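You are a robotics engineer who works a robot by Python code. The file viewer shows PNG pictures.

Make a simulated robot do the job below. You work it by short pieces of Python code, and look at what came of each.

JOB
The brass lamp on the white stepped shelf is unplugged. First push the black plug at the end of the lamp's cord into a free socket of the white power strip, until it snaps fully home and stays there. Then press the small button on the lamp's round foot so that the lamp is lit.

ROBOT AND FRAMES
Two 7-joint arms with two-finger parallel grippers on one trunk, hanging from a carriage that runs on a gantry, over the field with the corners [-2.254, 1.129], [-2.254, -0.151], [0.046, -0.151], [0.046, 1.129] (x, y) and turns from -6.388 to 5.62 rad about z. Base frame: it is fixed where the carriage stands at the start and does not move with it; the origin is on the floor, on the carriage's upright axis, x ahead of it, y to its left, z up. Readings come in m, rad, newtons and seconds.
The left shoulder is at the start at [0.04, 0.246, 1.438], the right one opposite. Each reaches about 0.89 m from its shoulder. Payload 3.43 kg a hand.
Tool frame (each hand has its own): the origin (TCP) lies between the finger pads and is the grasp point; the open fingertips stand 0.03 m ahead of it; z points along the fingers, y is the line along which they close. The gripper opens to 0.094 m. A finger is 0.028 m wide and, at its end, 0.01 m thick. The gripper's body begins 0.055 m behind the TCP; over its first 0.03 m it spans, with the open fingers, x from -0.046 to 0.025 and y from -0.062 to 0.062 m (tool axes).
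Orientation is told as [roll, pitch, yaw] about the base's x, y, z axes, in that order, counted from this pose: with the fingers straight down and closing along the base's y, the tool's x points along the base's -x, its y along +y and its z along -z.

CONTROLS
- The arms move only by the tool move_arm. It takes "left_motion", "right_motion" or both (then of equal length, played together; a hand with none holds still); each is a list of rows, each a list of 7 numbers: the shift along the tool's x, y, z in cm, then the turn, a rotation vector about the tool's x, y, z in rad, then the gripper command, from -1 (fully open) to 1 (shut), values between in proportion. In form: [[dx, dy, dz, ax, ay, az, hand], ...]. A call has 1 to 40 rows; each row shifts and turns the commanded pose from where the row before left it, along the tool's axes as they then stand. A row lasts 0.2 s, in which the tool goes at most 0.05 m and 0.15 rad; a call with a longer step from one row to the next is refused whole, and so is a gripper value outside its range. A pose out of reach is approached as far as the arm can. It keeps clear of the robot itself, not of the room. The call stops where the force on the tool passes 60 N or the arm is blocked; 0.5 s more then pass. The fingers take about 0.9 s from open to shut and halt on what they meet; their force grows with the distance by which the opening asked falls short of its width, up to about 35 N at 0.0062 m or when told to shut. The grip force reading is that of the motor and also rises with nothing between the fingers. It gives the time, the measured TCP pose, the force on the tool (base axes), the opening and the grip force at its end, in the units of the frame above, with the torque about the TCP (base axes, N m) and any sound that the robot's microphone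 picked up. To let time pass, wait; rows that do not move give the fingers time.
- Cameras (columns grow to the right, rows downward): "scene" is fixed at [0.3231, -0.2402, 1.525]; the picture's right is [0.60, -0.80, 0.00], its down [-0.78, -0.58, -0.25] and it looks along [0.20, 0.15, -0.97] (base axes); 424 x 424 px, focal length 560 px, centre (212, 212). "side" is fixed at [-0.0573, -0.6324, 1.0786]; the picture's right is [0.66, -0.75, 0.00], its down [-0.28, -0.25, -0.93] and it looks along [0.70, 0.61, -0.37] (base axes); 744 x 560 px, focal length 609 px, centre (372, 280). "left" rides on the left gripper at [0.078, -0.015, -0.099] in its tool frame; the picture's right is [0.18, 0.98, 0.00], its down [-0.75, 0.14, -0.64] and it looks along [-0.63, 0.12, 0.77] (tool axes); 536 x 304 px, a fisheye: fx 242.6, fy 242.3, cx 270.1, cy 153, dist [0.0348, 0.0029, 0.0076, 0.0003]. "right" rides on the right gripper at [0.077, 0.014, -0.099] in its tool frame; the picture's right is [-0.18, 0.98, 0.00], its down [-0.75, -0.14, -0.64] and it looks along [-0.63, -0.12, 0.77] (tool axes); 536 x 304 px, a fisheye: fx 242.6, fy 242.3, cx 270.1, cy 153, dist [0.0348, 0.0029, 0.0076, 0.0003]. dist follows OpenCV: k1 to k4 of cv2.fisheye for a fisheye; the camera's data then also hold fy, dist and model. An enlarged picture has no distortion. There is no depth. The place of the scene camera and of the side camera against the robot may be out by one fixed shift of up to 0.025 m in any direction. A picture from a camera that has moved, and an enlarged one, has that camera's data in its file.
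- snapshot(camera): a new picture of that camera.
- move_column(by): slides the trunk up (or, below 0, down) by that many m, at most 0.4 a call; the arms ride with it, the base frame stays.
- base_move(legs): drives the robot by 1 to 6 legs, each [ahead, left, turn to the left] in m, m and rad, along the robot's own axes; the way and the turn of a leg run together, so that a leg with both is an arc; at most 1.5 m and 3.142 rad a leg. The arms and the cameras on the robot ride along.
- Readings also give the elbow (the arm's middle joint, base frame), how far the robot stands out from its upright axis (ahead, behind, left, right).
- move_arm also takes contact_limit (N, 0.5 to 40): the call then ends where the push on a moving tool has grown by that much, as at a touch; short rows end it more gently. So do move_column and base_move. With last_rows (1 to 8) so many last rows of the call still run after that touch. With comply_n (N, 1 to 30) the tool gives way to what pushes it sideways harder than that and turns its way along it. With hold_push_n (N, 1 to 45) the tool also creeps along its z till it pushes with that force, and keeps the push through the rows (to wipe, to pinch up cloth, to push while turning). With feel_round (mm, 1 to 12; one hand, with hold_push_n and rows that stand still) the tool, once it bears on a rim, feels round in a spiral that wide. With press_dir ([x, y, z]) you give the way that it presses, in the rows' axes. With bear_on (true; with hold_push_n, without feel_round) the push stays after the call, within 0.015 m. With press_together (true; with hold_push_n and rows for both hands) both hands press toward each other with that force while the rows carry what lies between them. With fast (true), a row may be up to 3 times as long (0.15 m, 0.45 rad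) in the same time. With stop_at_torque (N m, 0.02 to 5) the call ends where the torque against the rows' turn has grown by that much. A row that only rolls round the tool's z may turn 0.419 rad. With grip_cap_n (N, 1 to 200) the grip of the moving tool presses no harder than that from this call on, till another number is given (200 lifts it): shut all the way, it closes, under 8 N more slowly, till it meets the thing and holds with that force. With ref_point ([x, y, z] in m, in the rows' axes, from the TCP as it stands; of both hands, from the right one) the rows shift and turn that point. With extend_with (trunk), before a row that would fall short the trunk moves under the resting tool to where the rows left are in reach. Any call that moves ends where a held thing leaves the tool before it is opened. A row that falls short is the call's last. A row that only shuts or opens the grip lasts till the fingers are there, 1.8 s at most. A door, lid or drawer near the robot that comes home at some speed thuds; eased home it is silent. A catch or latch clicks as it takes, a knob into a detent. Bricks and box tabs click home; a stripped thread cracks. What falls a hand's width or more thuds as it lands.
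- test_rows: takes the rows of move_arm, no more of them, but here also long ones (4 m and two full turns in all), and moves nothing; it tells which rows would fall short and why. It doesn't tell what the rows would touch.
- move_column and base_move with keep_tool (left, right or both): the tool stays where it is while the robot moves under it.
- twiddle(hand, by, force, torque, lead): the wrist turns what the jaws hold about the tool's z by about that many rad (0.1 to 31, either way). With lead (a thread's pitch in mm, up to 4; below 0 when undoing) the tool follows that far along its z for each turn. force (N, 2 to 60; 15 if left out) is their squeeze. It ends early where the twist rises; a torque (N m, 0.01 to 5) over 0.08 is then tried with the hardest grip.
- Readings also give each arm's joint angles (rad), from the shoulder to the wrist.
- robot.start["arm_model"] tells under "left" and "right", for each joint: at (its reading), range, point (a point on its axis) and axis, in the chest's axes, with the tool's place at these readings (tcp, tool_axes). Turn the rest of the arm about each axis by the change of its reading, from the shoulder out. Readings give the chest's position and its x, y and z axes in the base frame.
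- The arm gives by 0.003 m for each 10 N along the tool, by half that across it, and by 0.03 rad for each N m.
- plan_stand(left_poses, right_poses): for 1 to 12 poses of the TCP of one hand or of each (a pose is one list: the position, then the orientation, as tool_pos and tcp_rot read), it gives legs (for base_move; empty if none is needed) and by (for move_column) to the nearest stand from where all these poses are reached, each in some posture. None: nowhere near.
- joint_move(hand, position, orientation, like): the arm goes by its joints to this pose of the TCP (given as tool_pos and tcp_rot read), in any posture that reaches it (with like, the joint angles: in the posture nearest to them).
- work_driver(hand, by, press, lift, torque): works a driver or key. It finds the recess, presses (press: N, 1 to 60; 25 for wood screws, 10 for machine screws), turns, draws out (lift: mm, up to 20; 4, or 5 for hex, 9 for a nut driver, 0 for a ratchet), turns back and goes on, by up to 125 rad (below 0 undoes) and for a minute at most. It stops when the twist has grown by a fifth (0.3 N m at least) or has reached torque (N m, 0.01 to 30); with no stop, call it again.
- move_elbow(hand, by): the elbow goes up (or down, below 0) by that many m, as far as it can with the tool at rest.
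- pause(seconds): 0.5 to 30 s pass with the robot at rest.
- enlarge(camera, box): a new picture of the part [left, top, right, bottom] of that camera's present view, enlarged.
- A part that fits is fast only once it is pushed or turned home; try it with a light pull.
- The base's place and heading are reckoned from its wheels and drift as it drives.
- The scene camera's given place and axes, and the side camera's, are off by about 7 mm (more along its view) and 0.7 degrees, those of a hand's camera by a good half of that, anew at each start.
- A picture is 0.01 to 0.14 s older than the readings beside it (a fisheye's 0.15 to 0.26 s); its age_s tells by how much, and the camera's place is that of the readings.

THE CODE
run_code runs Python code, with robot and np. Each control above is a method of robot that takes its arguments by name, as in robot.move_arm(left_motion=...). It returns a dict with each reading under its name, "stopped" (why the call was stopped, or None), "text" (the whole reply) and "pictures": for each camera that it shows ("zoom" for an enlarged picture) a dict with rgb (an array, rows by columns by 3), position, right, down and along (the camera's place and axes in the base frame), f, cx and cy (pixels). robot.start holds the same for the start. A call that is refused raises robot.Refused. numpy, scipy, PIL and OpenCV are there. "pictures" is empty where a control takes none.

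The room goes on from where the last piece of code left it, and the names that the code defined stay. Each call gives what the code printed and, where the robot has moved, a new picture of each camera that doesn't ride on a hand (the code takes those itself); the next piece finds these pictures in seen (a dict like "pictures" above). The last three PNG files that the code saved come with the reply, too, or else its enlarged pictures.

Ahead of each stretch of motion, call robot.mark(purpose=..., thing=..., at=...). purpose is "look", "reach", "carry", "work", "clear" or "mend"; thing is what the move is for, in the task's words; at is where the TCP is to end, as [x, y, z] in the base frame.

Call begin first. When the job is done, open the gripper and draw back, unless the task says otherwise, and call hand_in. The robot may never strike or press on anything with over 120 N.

Request:
begin()

```text
The code runs in /workdir/runs/start0.
t: 0.0
left_tool_pos: [0.3923, -0.0053, 1.0337]
left_tcp_rot: [0.0, 0.001, -0.001]
left_contact_force: [-0.1, 0.2, -0.2]
left_wrist_torque: [-0.03, 0.01, -0.06]
left_finger_gap: 0.0941
left_grasp_force: 0.0
left_joint angles: [0.133, -0.11, -0.599, 1.805, -0.037, -1.977, 0.641]
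left_elbow: [0.1082, 0.1937, 1.1097]
right_tool_pos: [0.4096, -0.4146, 1.0031]
right_tcp_rot: [0.0, 0.0, 0.001]
right_contact_force: [-0.1, 0.1, -0.5]
right_wrist_torque: [0.05, 0.01, 0.01]
right_finger_gap: 0.0939
right_grasp_force: 0.1
right_joint angles: [0.592, 1.096, -0.803, 1.682, -1.459, -0.405, 1.969]
right_elbow: [0.1529, -0.5348, 1.305]
trunk travel left (down, up): [-0.591, 0.19]
robot x, y, heading: [-0.0003, 0.0005, -0.004]
stands out: [0.476, 0.094, 0.309, 0.616]
chest position: [-0.0013, 0.0003, 1.438]
chest axes: [[1.0, 0.0, 0.0], [0.0, 1.0, 0.0], [0.0, 0.0, 1.0]]
at 0 s; pictures: scene, side
```

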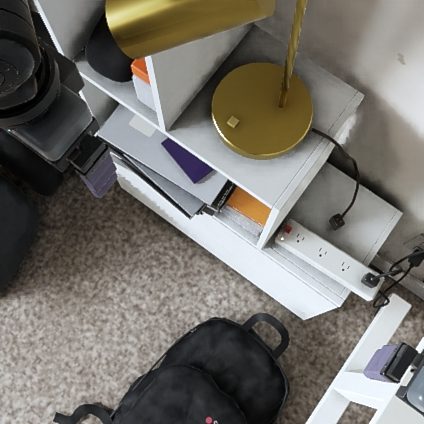

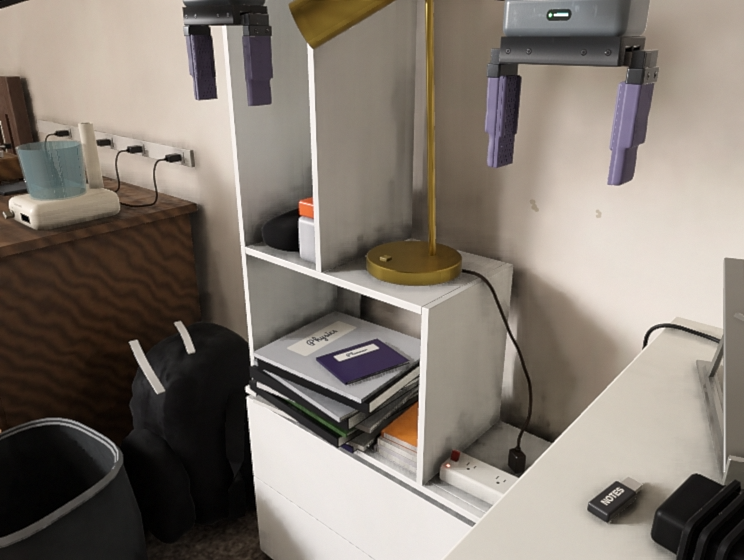

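```python
from PIL import Image
import json
def sv(p,name,scale=1):
    im=Image.fromarray(p['rgb'])
    if scale!=1: im=im.resize((int(im.width*scale),int(im.height*scale)),Image.LANCZOS)
    im.save(name)
print(robot.start.keys())
for k,p in robot.start['pictures'].items(): print(k,{a:b for a,b in p.items() if a!='rgb'})
z1=robot.enlarge(camera='scene',box=[265,180,415,330])['pictures']['zoom']
z2=robot.enlarge(camera='side',box=[425,410,555,540])['pictures']['zoom']
print(z1['rgb'].shape,{a:b for a,b in z1.items() if a!='rgb'})
sv(z1,'z1.png');sv(z2,'z2.png')
r=robot.snapshot(camera='right')['pictures']['right'];sv(r,'r.png',2)
print({a:b for a,b in r.items() if a!='rgb'})
print(robot.start['arm_model'])
```

```text
dict_keys(['stopped', 'text', 't', 'left_tool_pos', 'left_tcp_rot', 'left_contact_force', 'left_wrist_torque', 'left_finger_gap', 'left_grasp_force', 'left_joint angles', 'left_elbow', 'right_tool_pos', 'right_tcp_rot', 'right_contact_force', 'right_wrist_torque', 'right_finger_gap', 'right_grasp_force', 'right_joint angles', 'right_elbow', 'trunk travel left (down, up)', 'robot x, y, heading', 'stands out', 'chest position', 'chest axes', 'pictures', 'arm_model'])
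scene {'position': array([ 0.3231, -0.2402,  1.525 ]), 'right': array([ 0.5996, -0.8003,  0.    ]), 'down': array([-0.7752, -0.5808, -0.2484]), 'along': array([ 0.1988,  0.149 , -0.9686]), 'f': 559.8, 'cx': 212.0, 'cy': 212.0, 'age_s': 0.024}
right {'position': array([ 0.3326, -0.4   ,  1.1017]), 'right': array([ 1.841e-01,  9.829e-01, -1.000e-04]), 'down': array([ 0.7531, -0.141 ,  0.6426]), 'along': array([ 0.6316, -0.1183, -0.7662]), 'f': 242.6, 'cx': 270.1, 'cy': 153.0, 'fy': 242.3, 'dist': array([0.0348, 0.0029, 0.0076, 0.0003]), 'model': 'fisheye', 'age_s': 0.229}
left {'position': array([ 0.3128, -0.0202,  1.1339]), 'right': array([-1.847e-01,  9.828e-01,  6.000e-04]), 'down': array([0.7541, 0.1412, 0.6415]), 'along': array([ 0.6304,  0.119 , -0.7672]), 'f': 242.6, 'cx': 270.1, 'cy': 153.0, 'fy': 242.3, 'dist': array([0.0348, 0.0029, 0.0076, 0.0003]), 'model': 'fisheye', 'age_s': 0.183}
side {'position': array([-0.0573, -0.6324,  1.0786]), 'right': array([ 0.6568, -0.7541,  0.    ]), 'down': array([-0.2821, -0.2457, -0.9274]), 'along': array([ 0.6993,  0.6091, -0.3741]), 'f': 609.3, 'cx': 372.0, 'cy': 280.0, 'age_s': 0.019}
(424, 424, 3) {'position': array([ 0.3231, -0.2402,  1.525 ]), 'right': array([ 0.5996, -0.8003,  0.    ]), 'down': array([-0.7752, -0.5808, -0.2484]), 'along': array([ 0.1988,  0.149 , -0.9686]), 'f': 1582.4, 'cx': -149.8, 'cy': 90.5, 'age_s': 0.024}
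{'position': array([ 0.3326, -0.4   ,  1.1017]), 'right': array([ 1.841e-01,  9.829e-01, -1.000e-04]), 'down': array([ 0.7531, -0.141 ,  0.6426]), 'along': array([ 0.6316, -0.1183, -0.7662]), 'f': 242.6, 'cx': 270.1, 'cy': 153.0, 'fy': 242.3, 'dist': array([0.0348, 0.0029, 0.0076, 0.0003]), 'model': 'fisheye', 'age_s': 0.229}
{'left': {'at': [0.13317, -0.10926, -0.59882, 1.80537, -0.0363, -1.97693, 0.64071], 'range': [[-1.15192, 2.96706], [-0.40143, 2.56563], [-2.56563, 2.56563], [0.03491, 2.51327], [-1.46608, 1.46608], [-2.00713, 2.00713], [-3.00197, 3.00197]], 'point': [[0.04, 0.1732, 0.0], [0.04, 0.2462, 0.0], [0.0534, 0.2351, -0.1001], [0.1101, 0.1917, -0.3284], [0.3344, 0.0373, -0.2454], [0.392, -0.0056, -0.2145], [0.392, -0.0056, -0.2695]], 'axis': [[0.0, -1.0, 0.0], [0.9911, 0.0, 0.1328], [-0.132, 0.109, 0.9852], [-0.5706, -0.8211, 0.0144], [-0.3168, 0.2362, 0.9186], [-0.5978, -0.8017, 0.0], [0.0, 0.0, 1.0]], 'slides': [False, False, False, False, False, False, False], 'tcp': [0.392, -0.0056, -0.4045], 'tool_axes': [[-1.0, -0.0001, 0.0], [-0.0001, 1.0, 0.0], [0.0, 0.0, -1.0]]}, 'right': {'at': [0.59132, 1.09624, -0.80338, 1.68267, -1.45997, -0.40492, 1.96925], 'range': [[-1.15192, 2.96706], [-0.40143, 2.56563], [-2.56563, 2.56563], [0.03491, 2.51327], [-1.46608, 1.46608], [-2.00713, 2.00713], [-3.00197, 3.00197]], 'point': [[0.04, -0.1732, 0.0], [0.04, -0.2462, 0.0], [0.0659, -0.3366, -0.0385], [0.1555, -0.5373, -0.133], [0.4211, -0.4431, -0.174], [0.4092, -0.4148, -0.2458], [0.4092, -0.4148, -0.3008]], 'axis': [[0.0, -1.0, 0.0], [-0.8302, 0.0, -0.5574], [0.2547, -0.8895, -0.3794], [0.2533, -0.3172, 0.9139], [0.3573, -0.8472, -0.3931], [0.9215, 0.3884, 0.0005], [0.0008, -0.0007, -1.0]], 'slides': [False, False, False, False, False, False, False], 'tcp': [0.4093, -0.4149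, -0.4358], 'tool_axes': [[-1.0, -0.0004, -0.0008], [-0.0004, 1.0, -0.0007], [0.0008, -0.0007, -1.0]]}}
at 0 s; pictures: z1.png, z2.png, r.png
```

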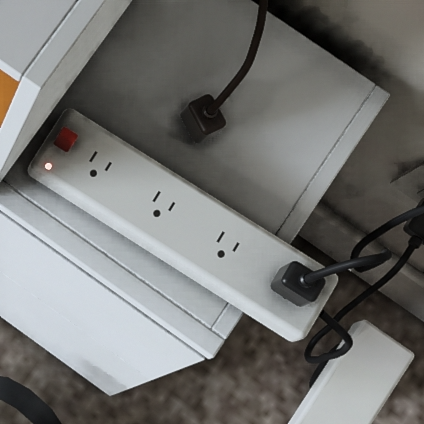

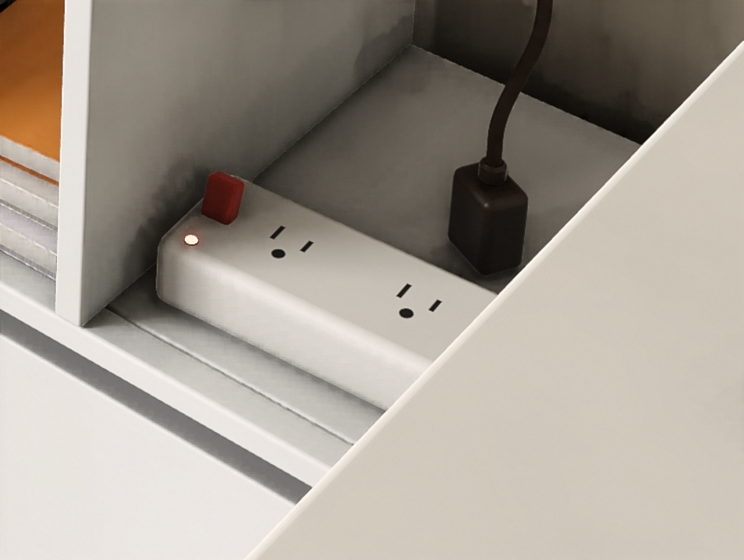

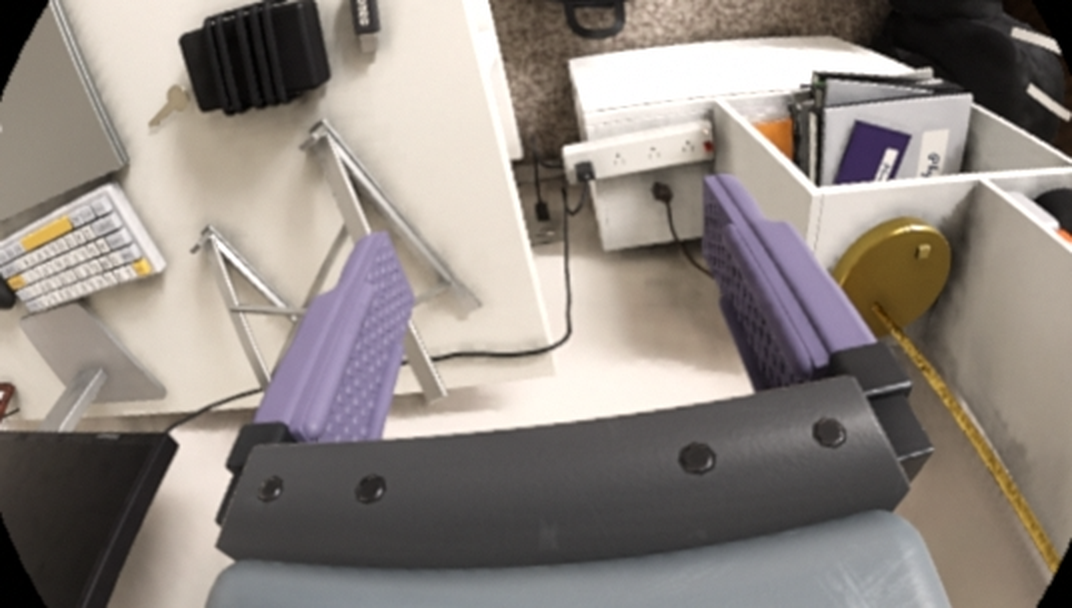

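```python
import cv2
def ray(p,u,v):
    if p.get('model')=='fisheye':
        K=np.array([[p['f'],0,p['cx']],[0,p['fy'],p['cy']],[0,0,1.]])
        x,y=cv2.fisheye.undistortPoints(np.array([[[u,v]]],float),K,np.array(p['dist'],float))[0,0]
    else:
        x=(u-p['cx'])/p['f'];y=(v-p['cy'])/p.get('fy',p['f'])
    d=np.array(p['along'])+x*np.array(p['right'])+y*np.array(p['down'])
    return np.array(p['position']),d/np.linalg.norm(d)
def tri(*obs):
    A=np.zeros((3,3));b=np.zeros(3);rs=[ray(*o) for o in obs]
    for o,d in rs:
        M=np.eye(3)-np.outer(d,d);A+=M;b+=M@o
    X=np.linalg.solve(A,b)
    return X,[float(np.linalg.norm(np.cross(X-o,d))) for o,d in rs]
def onz(p,u,v,z):
    o,d=ray(p,u,v);return o+d*(z-o[2])/d[2]
def proj(p,X):
    d=np.array(X)-p['position'];c=np.array([d@p['right'],d@p['down'],d@p['along']])
    if p.get('model')=='fisheye':
        K=np.array([[p['f'],0,p['cx']],[0,p['fy'],p['cy']],[0,0,1.]])
        return cv2.fisheye.projectPoints(c.reshape(1,1,3),np.zeros(3),np.zeros(3),K,np.array(p['dist'],float))[0][0,0]
    return np.array([p['cx']+p['f']*c[0]/c[2],p['cy']+p.get('fy',p['f'])*c[1]/c[2]])
def zoom(cam,box,name=None,scale=1):
    z=robot.enlarge(camera=cam,box=box)['pictures']['zoom']
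    if name: sv(z,name,scale)
    return z
np.set_printoptions(precision=4,suppress=True)
for n,a,b in [('led',(48.5,166),(191,239.5)),('g1',(93.5,173),(278.5,253.5)),('g2',(157,213),(406.5,313)),('plugtop',(212,109),(493,163))]:
    print(n,tri((z1,*a),(z2,*b)))
a1=zoom('scene',[300,190,372,262],'a1.png',2)
a2=zoom('side',[470,420,570,495],'a2.png')
a3=zoom('right',[275,50,375,125],'a3.png',2)
print(a1['rgb'].shape,a2['rgb'].shape,a3['rgb'].shape)
```

```text
led (array([ 0.5812, -0.2218,  0.4718]), [0.005421334314659919, 0.005421334314659887])
g1 (array([ 0.5954, -0.249 ,  0.4715]), [0.0053018264158950805, 0.005301826415895241])
g2 (array([ 0.5981, -0.2987,  0.4716]), [0.0049091588914961385, 0.004909158891496056])
plugtop (array([ 0.6768, -0.2877,  0.4823]), [0.004624696467447298, 0.004624696467447325])
(424, 424, 3) (560, 744, 3) (536, 536, 3)
at 0 s; pictures: a1.png, a2.png, a3.png
```

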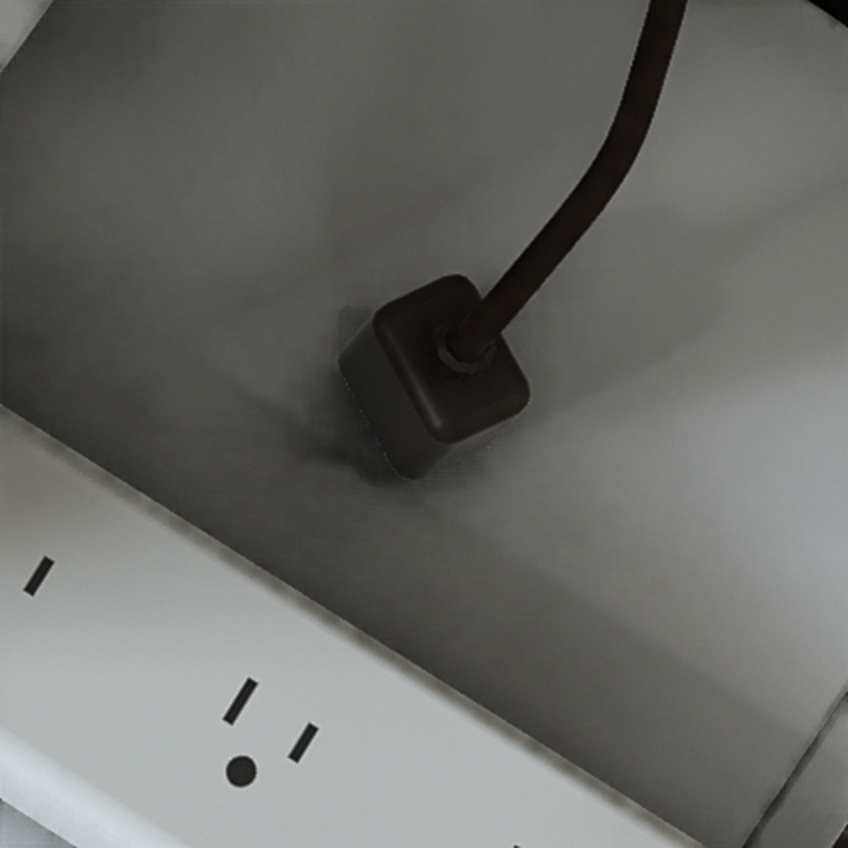

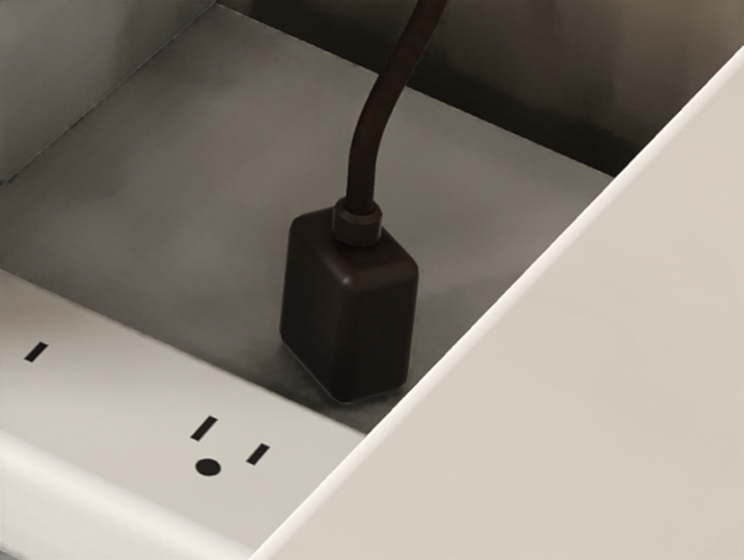

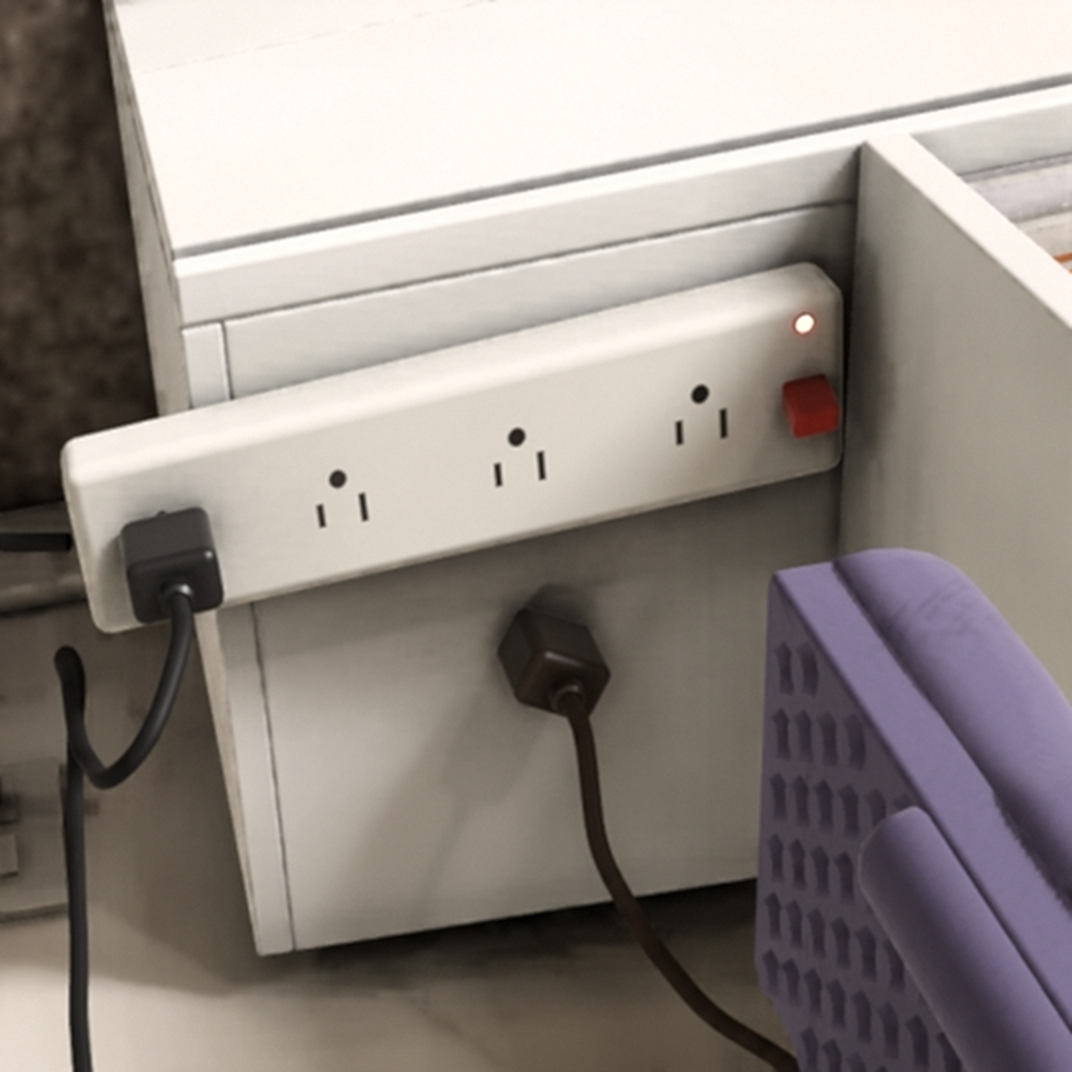

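```python
for n,obs in [('led',[(z1,48.5,166),(z2,191,239.5),(a3,804/2,323/2)]),('g1',[(z1,93.5,173),(z2,278.5,253.5),(a3,700/2,394/2)]),('g2',[(z1,157,213),(z2,406.5,313),(a3,516.5/2,437/2)]),('g3',[(z1,221,254),(a3,338/2,479/2)]),('top',[(a1,468/2,347/2),(a2,358,209),(a3,568/2,697/2)])]:
    print(n,tri(*obs), tri(obs[0],obs[-1])[0], tri(obs[-2],obs[-1])[0])
print({a:b for a,b in a3.items() if a!='rgb'})
l=robot.snapshot(camera='left')['pictures']['left'];sv(l,'l.png',2)
S0=robot.snapshot(camera='scene')['pictures']['scene'];sv(S0,'s.png',2.5)
D0=robot.snapshot(camera='side')['pictures']['side'];sv(D0,'d.png',1.6)
R0=r;L0=l
```

```text
led (array([ 0.5822, -0.2193,  0.4725]), [0.004887775965603398, 0.007003323904277169, 0.0050669717299799445]) [ 0.5746 -0.2191  0.4919] [ 0.5894 -0.2168  0.4658]
g1 (array([ 0.5967, -0.2464,  0.472 ]), [0.004835998607513803, 0.006936901844409802, 0.0052587018808725305]) [ 0.588  -0.2458  0.4937] [ 0.6046 -0.2438  0.4645]
g2 (array([ 0.5996, -0.296 ,  0.4716]), [0.0045923353988785, 0.006514438656552079, 0.005235102638266199]) [ 0.59   -0.2944  0.4962] [ 0.6078 -0.2938  0.4638]
g3 (array([ 0.5912, -0.3426,  0.5006]), [0.001311378985112238, 0.0013113789851122836]) [ 0.5912 -0.3426  0.5006] [ 0.5912 -0.3426  0.5006]
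top (array([ 0.6757, -0.2858,  0.4842]), [0.004266623343817241, 0.006708393961905301, 0.005327715033129127]) [ 0.6649 -0.2842  0.5061] [ 0.6854 -0.2832  0.4757]
{'position': array([ 0.3326, -0.4   ,  1.1017]), 'right': array([ 0.1841,  0.9829, -0.0001]), 'down': array([ 0.7531, -0.141 ,  0.6426]), 'along': array([ 0.6316, -0.1183, -0.7662]), 'f': 1151.1, 'cx': -23.7, 'cy': 609.6, 'age_s': 0.229}
at 0 s; pictures: l.png, s.png, d.png
```

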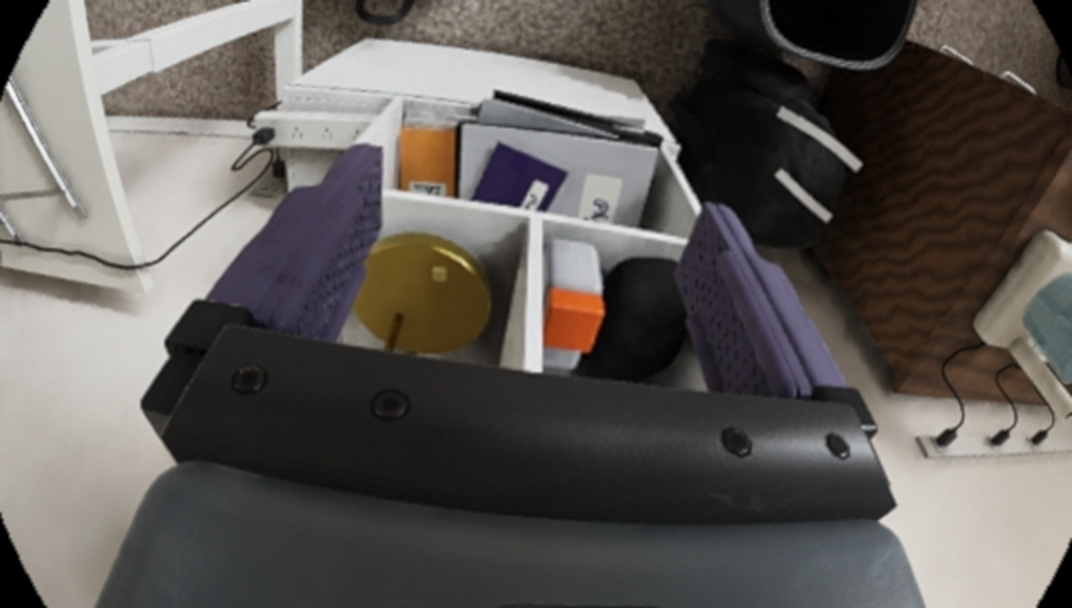

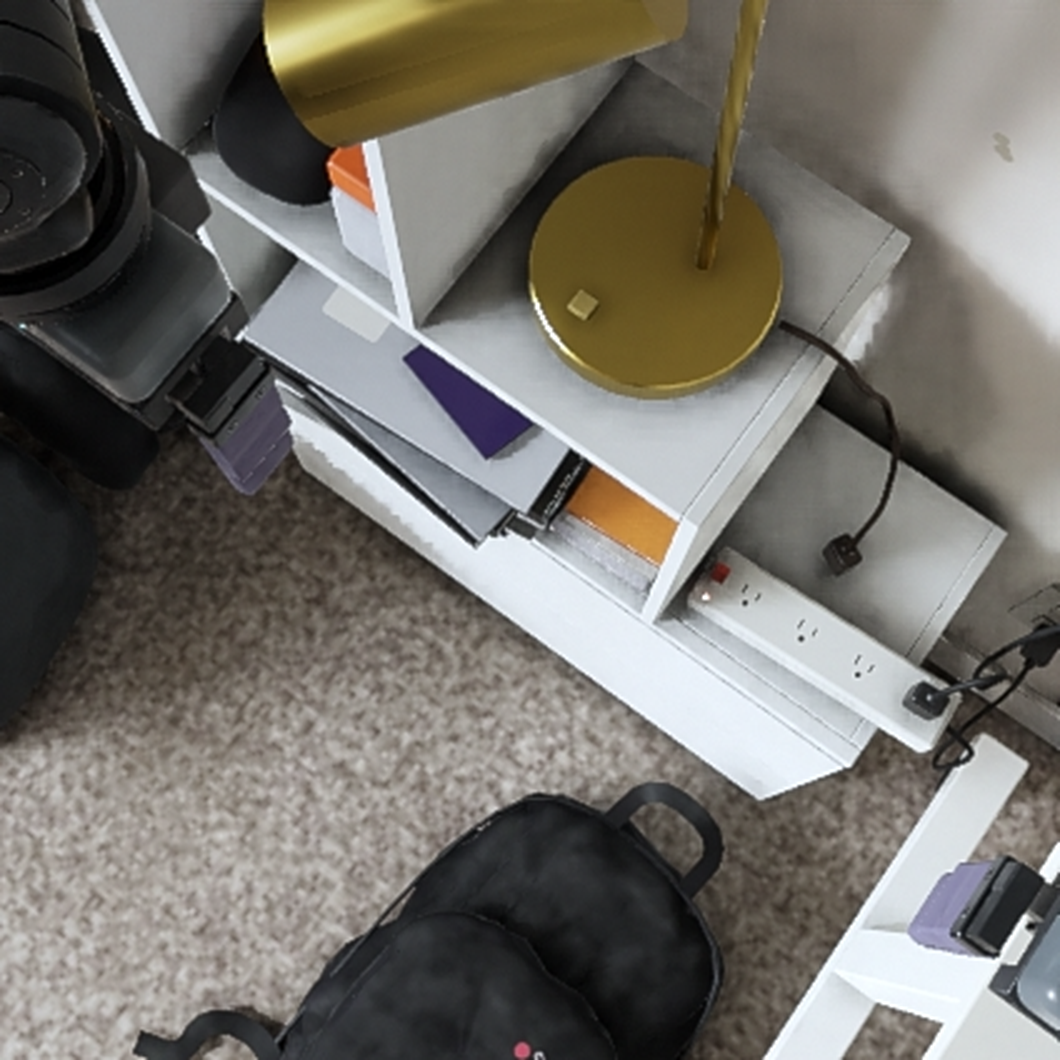

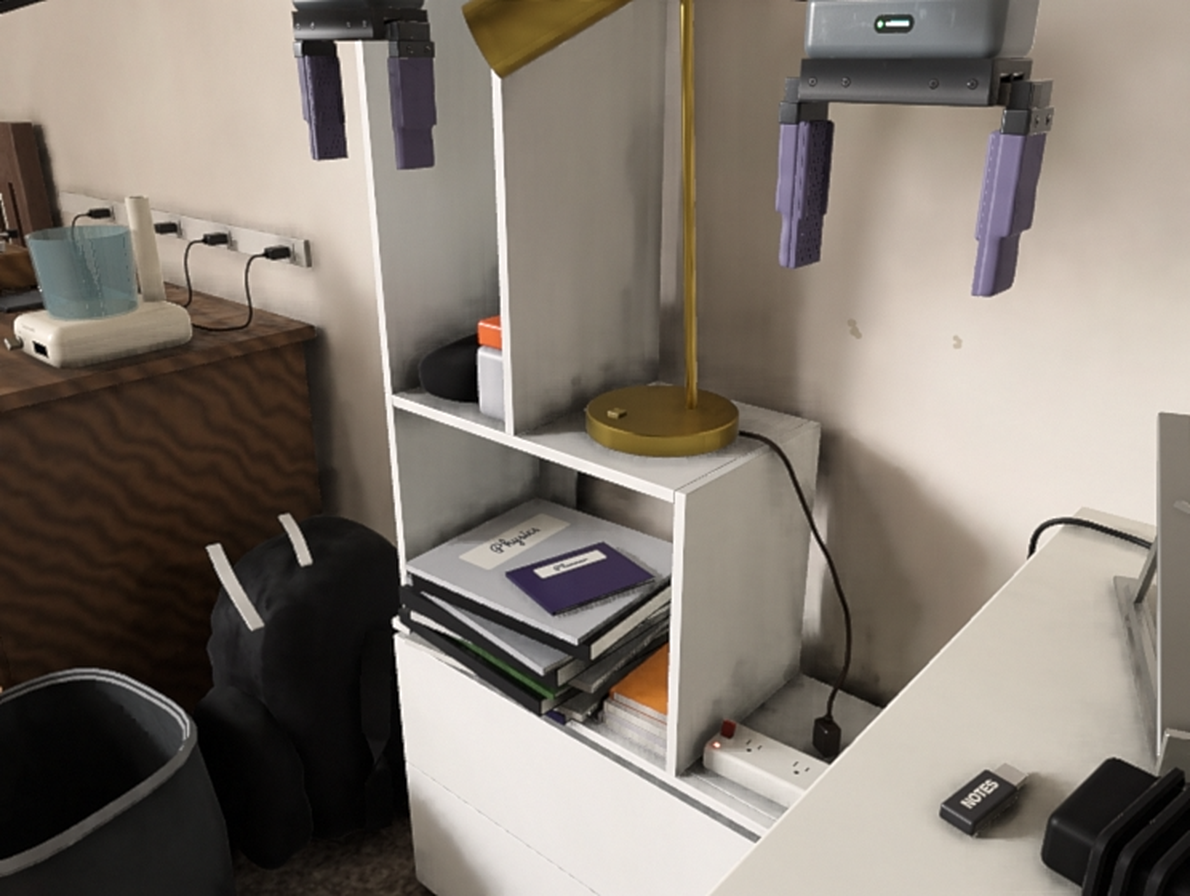

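```python
b1=zoom('left',[115,40,195,100])
b2=zoom('left',[190,110,250,170])
b3=zoom('right',[425,100,485,160])
b4=zoom('scene',[213,90,293,150])
b5=zoom('side',[360,230,450,290])
print([b['rgb'].shape for b in (b1,b2,b3,b4,b5)])
Image.fromarray(np.hstack([b1['rgb'],b2['rgb']])).save('b12.png')
im=Image.new('RGB',(536+424,536));im.paste(Image.fromarray(b3['rgb']),(0,0));im.paste(Image.fromarray(b4['rgb']),(536,0));im.save('b34.png')
sv(b5,'b5.png')
```

```text
[(536, 536, 3), (536, 536, 3), (536, 536, 3), (424, 424, 3), (560, 744, 3)]
at 0 s; pictures: b12.png, b34.png, b5.png
```

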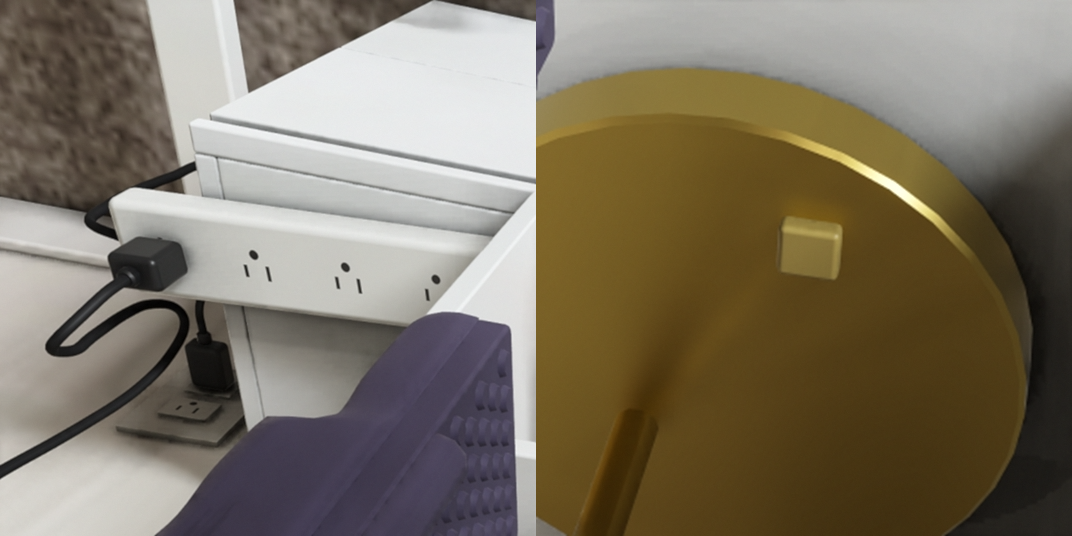

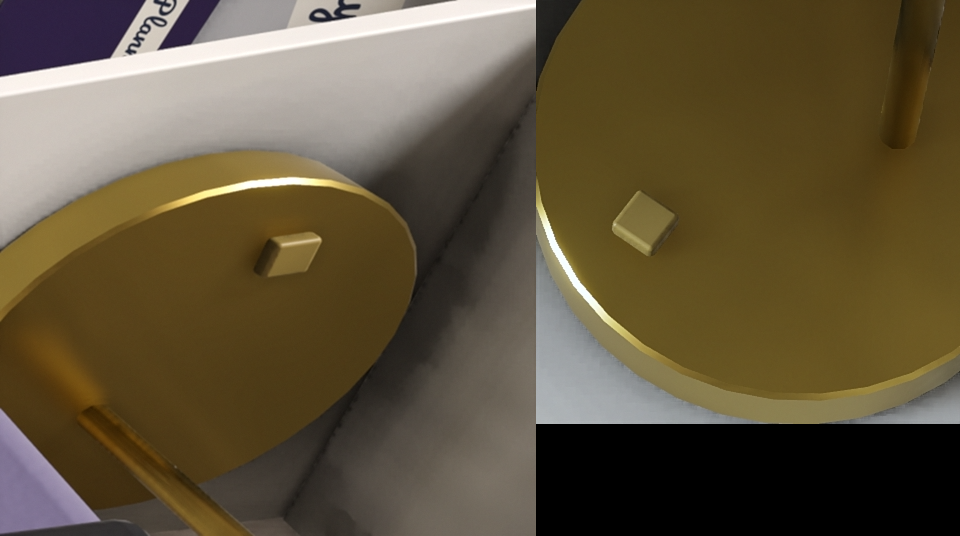

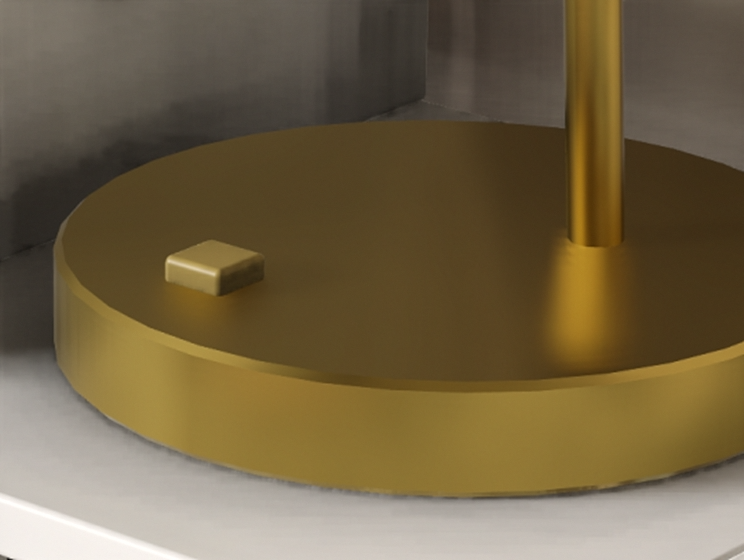

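```python
from scipy.optimize import least_squares
from scipy.spatial.transform import Rotation as Rot
CAMS=['scene','side','right','left']
corr={c:np.zeros(6) for c in CAMS}
def fix(p,c,cr=None):
    v=(cr or corr)[c]
    B=np.array([p['right'],p['down'],p['along']]).T
    B2=B@Rot.from_rotvec(v[3:]).as_matrix()
    q=dict(p);q['position']=np.array(p['position'])+B@v[:3];q['right'],q['down'],q['along']=B2.T
    return q
OBS={
'led':[('scene',z1,48.5,166),('side',z2,191,239.5),('right',a3,402,161.5)],
'g1':[('scene',z1,93.5,173),('side',z2,278.5,253.5),('right',a3,350,197),('left',b1,435.5,279)],
'g2':[('scene',z1,157,213),('side',z2,406.5,313),('right',a3,258.3,218.5),('left',b1,345.5,267.3)],
'g3':[('scene',z1,221,254),('right',a3,169,239.5),('left',b1,253.7,255)],
'top':[('scene',a1,234,173.5),('side',a2,358,209),('right',a3,284,348.5)],
'btn':[('scene',b4,644-536,220.5),('side',b5,214,256),('right',b3,294,256),('left',b2,810-536,252)],
'pole':[('scene',b4,899-536,134),('side',b5,595,237),('right',b3,92,417),('left',b2,640-536,422)],
'stepFR':[('scene',S0,697/2.5,524/2.5),('side',D0,686/1.6,493/1.6),('right',R0,811/2,193/2)],
'stepBR':[('scene',S0,909/2.5,239/2.5),('side',D0,820/1.6,424/1.6)],
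'lowBR':[('scene',z1,390,94),('right',a3,259/2,954/2)],
'lowFR':[('scene',z1,215,358),('right',a3,178/2,279/2),('left',b1,191,125)],
'divF':[('scene',S0,418/2.5,329/2.5),('side',D0,513/1.6,434/1.6),('right',R0,980/2,180/2),('left',L0,529/2,217/2)],
'wallF':[('scene',S0,655/2.5,623/2.5),('side',z2,80,326),('right',a3,864/2,143/2)],
}
def ba(OBS,known={}):
    names=list(OBS)
    X0=[tri(*[(fix(p,c),u,v) for c,p,u,v in OBS[n]])[0] if n not in known else known[n][0] for n in names]
    def res(x):
        cr={c:x[6*i:6*i+6] for i,c in enumerate(CAMS)}
        out=[]
        for c in CAMS:
            s=(0.014,0.012) if c in('scene','side') else (0.003,0.005)
            out+=list(cr[c][:3]/s[0])+list(cr[c][3:]/s[1])
        for j,n in enumerate(names):
            X=x[24+3*j:27+3*j]
            for c,p,u,v in OBS[n]:
                out+=list((proj(fix(p,c,cr),X)-[u,v])/(1.5 if p['f']>700 else 1.0))
            if n in known: out+=list((X-known[n][0])/known[n][1])
        return np.array(out)
    x0=np.concatenate([corr[c] for c in CAMS]+X0)
    s=least_squares(res,x0,x_scale=0.01,loss='soft_l1')
    cov=np.linalg.inv(s.jac.T@s.jac);sd=np.sqrt(np.diag(cov))
    for i,c in enumerate(CAMS): corr[c]=s.x[6*i:6*i+6];print(c,corr[c],sd[6*i:6*i+6])
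    P={n:s.x[24+3*j:27+3*j] for j,n in enumerate(names)}
    for j,n in enumerate(names): print(n,P[n],sd[24+3*j:27+3*j],[np.round(np.linalg.norm(proj(fix(p,c),P[n])-[u,v]),1).item() for c,p,u,v in OBS[n]])
    return P
P=ba(OBS)
c1=zoom('side',[460,30,690,203],'c1.png',1.5)
c2=zoom('scene',[354,330,424,400],'c2.png',2)
c3=zoom('scene',[60,130,130,200],'c3.png',2)
```

```text
scene [-0.0029  0.0023  0.0026  0.0023 -0.0008  0.0001] [0.0048 0.0057 0.0065 0.0076 0.0063 0.0054]
side [-0.0108  0.0018 -0.0058  0.0025 -0.0044  0.0009] [0.0074 0.0083 0.0077 0.0088 0.008  0.0052]
right [-0.0001 -0.0011 -0.      0.0112 -0.002  -0.001 ] [0.0028 0.0027 0.0025 0.0077 0.0048 0.0039]
left [-0.0005  0.0017  0.0003 -0.0102  0.0001 -0.0022] [0.0029 0.0029 0.0026 0.0082 0.0043 0.0045]
led [ 0.5758 -0.2146  0.4705] [0.007  0.0034 0.0092] [0.5, 0.1, 0.4]
g1 [ 0.5901 -0.2418  0.4702] [0.0071 0.0033 0.0092] [0.6, 0.2, 0.1, 0.5]
g2 [ 0.593  -0.2914  0.47  ] [0.0072 0.0035 0.0092] [0.3, 0.2, 0.0, 0.4]
g3 [ 0.5955 -0.3411  0.4707] [0.0072 0.0037 0.0096] [0.1, 0.1, 0.1]
top [ 0.6693 -0.2811  0.4827] [0.0078 0.0035 0.0091] [0.4, 0.3, 1.5]
btn [ 0.6041 -0.0645  0.7652] [0.0055 0.0032 0.0053] [1.1, 0.9, 0.9, 0.5]
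pole [ 0.6693 -0.1044  0.7607] [0.0061 0.0031 0.0055] [1.2, 0.6, 1.5, 0.6]
stepFR [ 0.5422 -0.1923  0.7385] [0.0053 0.0031 0.0059] [0.5, 0.4, 1.3]
stepBR [ 0.7687 -0.192   0.737 ] [0.0077 0.0033 0.0064] [0.1, 0.1]
lowBR [ 0.7725 -0.3775  0.4341] [0.0101 0.0043 0.0123] [0.2, 0.2]
lowFR [ 0.5428 -0.3781  0.4394] [0.007  0.0041 0.0103] [2.8, 1.8, 0.9]
divF [0.5397 0.0115 0.7418] [0.0053 0.004  0.0059] [0.7, 0.6, 0.3, 0.3]
wallF [ 0.541  -0.1929  0.4426] [0.007  0.0035 0.0097] [0.7, 0.5, 0.3]
at 0 s; pictures: c1.png, c2.png, c3.png
```

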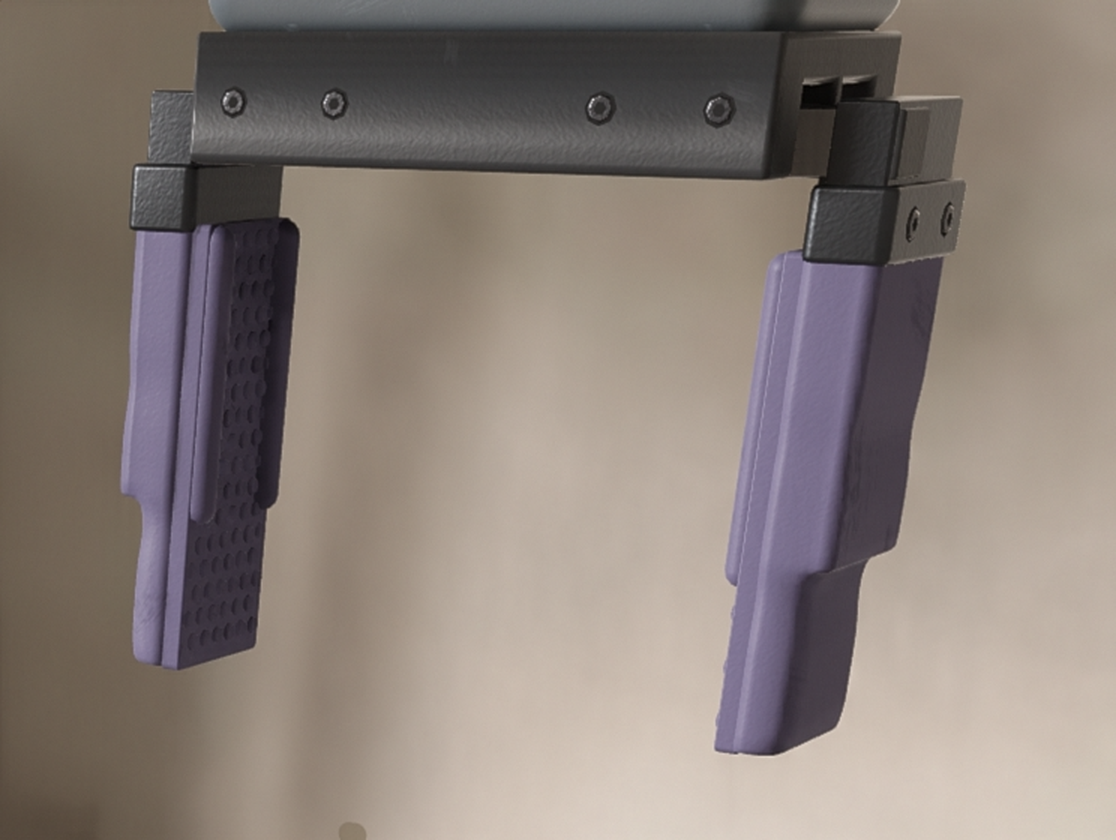

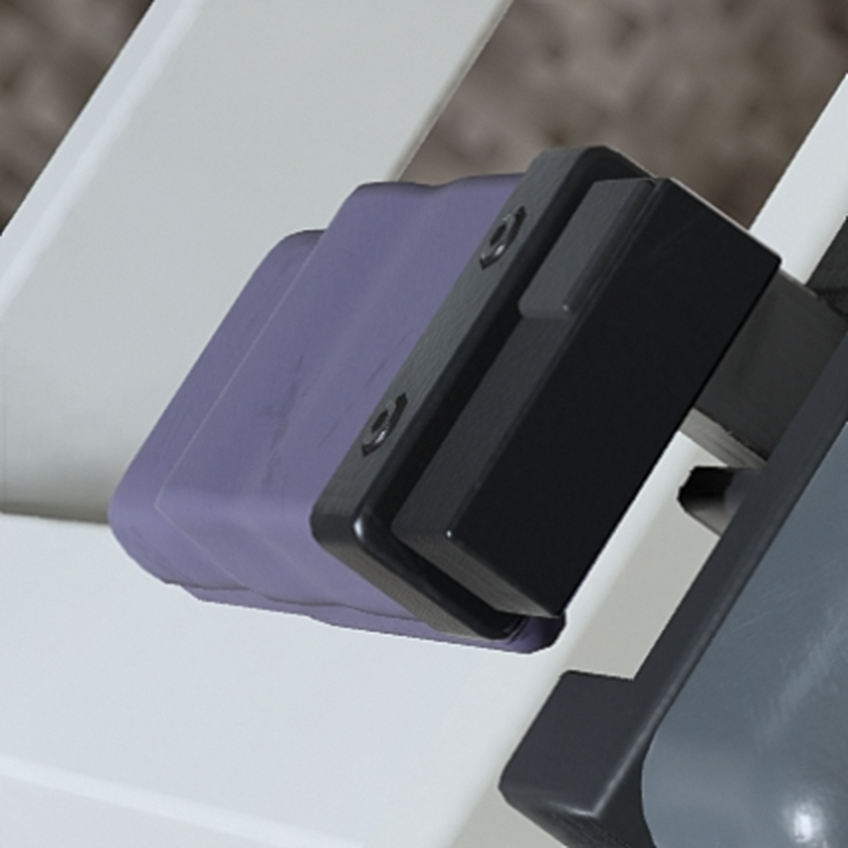

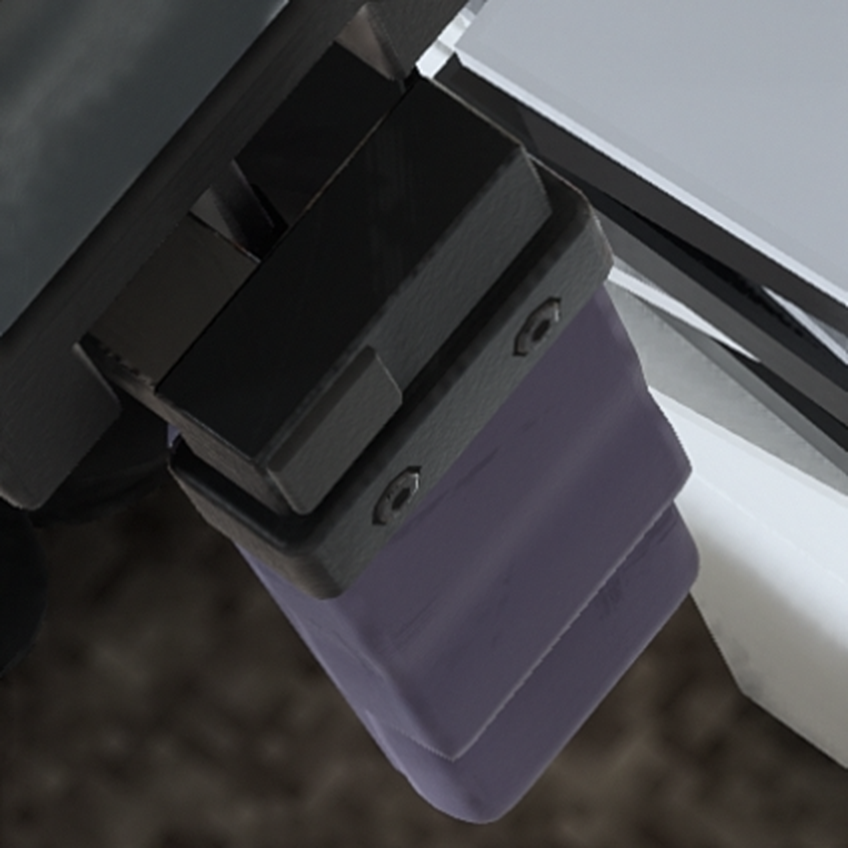

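```python
T=np.array(robot.start['right_tool_pos'])
known={'fLn':(T+[-0.013,0.047,-0.03],np.array([0.0015,0.0007,0.001])),'fLf':(T+[0.013,0.047,-0.03],np.array([0.0015,0.0007,0.001])),'fRn':(T+[-0.013,-0.047,-0.03],np.array([0.0015,0.0007,0.001]))}
OBS['fLn']=[('side',c1,178/1.5,669/1.5),('right',a3,774/2,573/2)]
OBS['fLf']=[('side',c1,256/1.5,647/1.5)]
OBS['fRn']=[('side',c1,715/1.5,751/1.5),('right',R0,388/2,232/2)]
P=ba(OBS,known)
for k in known: print(k,P[k]-T)
A1=fix(a1,'scene');A2=fix(a2,'side');A3=fix(a3,'right')
def br(p,name,box,sc,g=0.5):
    im=(255*(p['rgb']/255.)**g).astype(np.uint8)
    im=Image.fromarray(im).crop(box);im.resize((im.width*sc,im.height*sc),Image.BICUBIC).save(name)
br(a1,'p1.png',(150,120,290,260),6)
br(a2,'p2.png',(250,170,450,420),4)
br(a3,'p3.png',(230,280,330,380),8)
```

```text
scene [-0.0005  0.0021  0.0033  0.0028  0.0001 -0.    ] [0.0046 0.0057 0.006  0.0067 0.0058 0.0053]
side [-0.0071 -0.0003 -0.0047 -0.0018 -0.0046  0.0002] [0.0033 0.0035 0.005  0.0059 0.0049 0.0047]
right [-0.0025 -0.0013  0.0029  0.0089 -0.0018  0.0001] [0.0011 0.0013 0.0016 0.0065 0.0043 0.0037]
left [-0.002   0.0014  0.0017 -0.0121 -0.0003 -0.0029] [0.0033 0.0026 0.0028 0.0067 0.004  0.0046]
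led [ 0.5793 -0.2167  0.4672] [0.0046 0.0027 0.006 ] [0.5, 0.1, 0.3]
g1 [ 0.5936 -0.2441  0.4671] [0.0046 0.0026 0.006 ] [0.7, 0.2, 0.1, 0.5]
g2 [ 0.5965 -0.2938  0.467 ] [0.0047 0.0024 0.006 ] [0.4, 0.1, 0.0, 0.3]
g3 [ 0.5989 -0.3435  0.4679] [0.0048 0.0024 0.0066] [0.2, 0.1, 0.1]
top [ 0.673  -0.2834  0.4795] [0.0051 0.0025 0.006 ] [0.4, 0.3, 1.4]
btn [ 0.6074 -0.0661  0.7627] [0.0035 0.0031 0.0032] [1.1, 1.3, 1.1, 0.1]
pole [ 0.6729 -0.1061  0.7581] [0.004  0.003  0.0034] [1.2, 1.0, 1.4, 0.4]
stepFR [ 0.5451 -0.1944  0.7365] [0.0037 0.0027 0.0036] [0.5, 0.4, 1.6]
stepBR [ 0.7725 -0.1938  0.7343] [0.0054 0.003  0.0045] [0.0, 0.0]
lowBR [ 0.7765 -0.3801  0.4313] [0.0073 0.0029 0.0097] [0.3, 0.3]
lowFR [ 0.546  -0.3807  0.4366] [0.0047 0.0026 0.0075] [2.8, 1.8, 1.0]
divF [0.5429 0.0101 0.739 ] [0.0036 0.0039 0.0038] [0.7, 0.4, 0.3, 0.4]
wallF [ 0.5445 -0.195   0.4391] [0.0047 0.0029 0.0063] [0.7, 0.5, 0.3]
fLn [ 0.396  -0.3668  0.9733] [0.0011 0.0009 0.0007] [0.3, 0.2]
fLf [ 0.4223 -0.3675  0.9733] [0.0013 0.0006 0.0007] [0.2]
fRn [ 0.3969 -0.4623  0.9731] [0.0011 0.0009 0.0007] [0.3, 0.3]
fLn [-0.0136  0.0478 -0.0298]
fLf [ 0.0127  0.0471 -0.0298]
fRn [-0.0127 -0.0477 -0.03  ]
at 0 s; pictures: p1.png, p2.png, p3.png
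```

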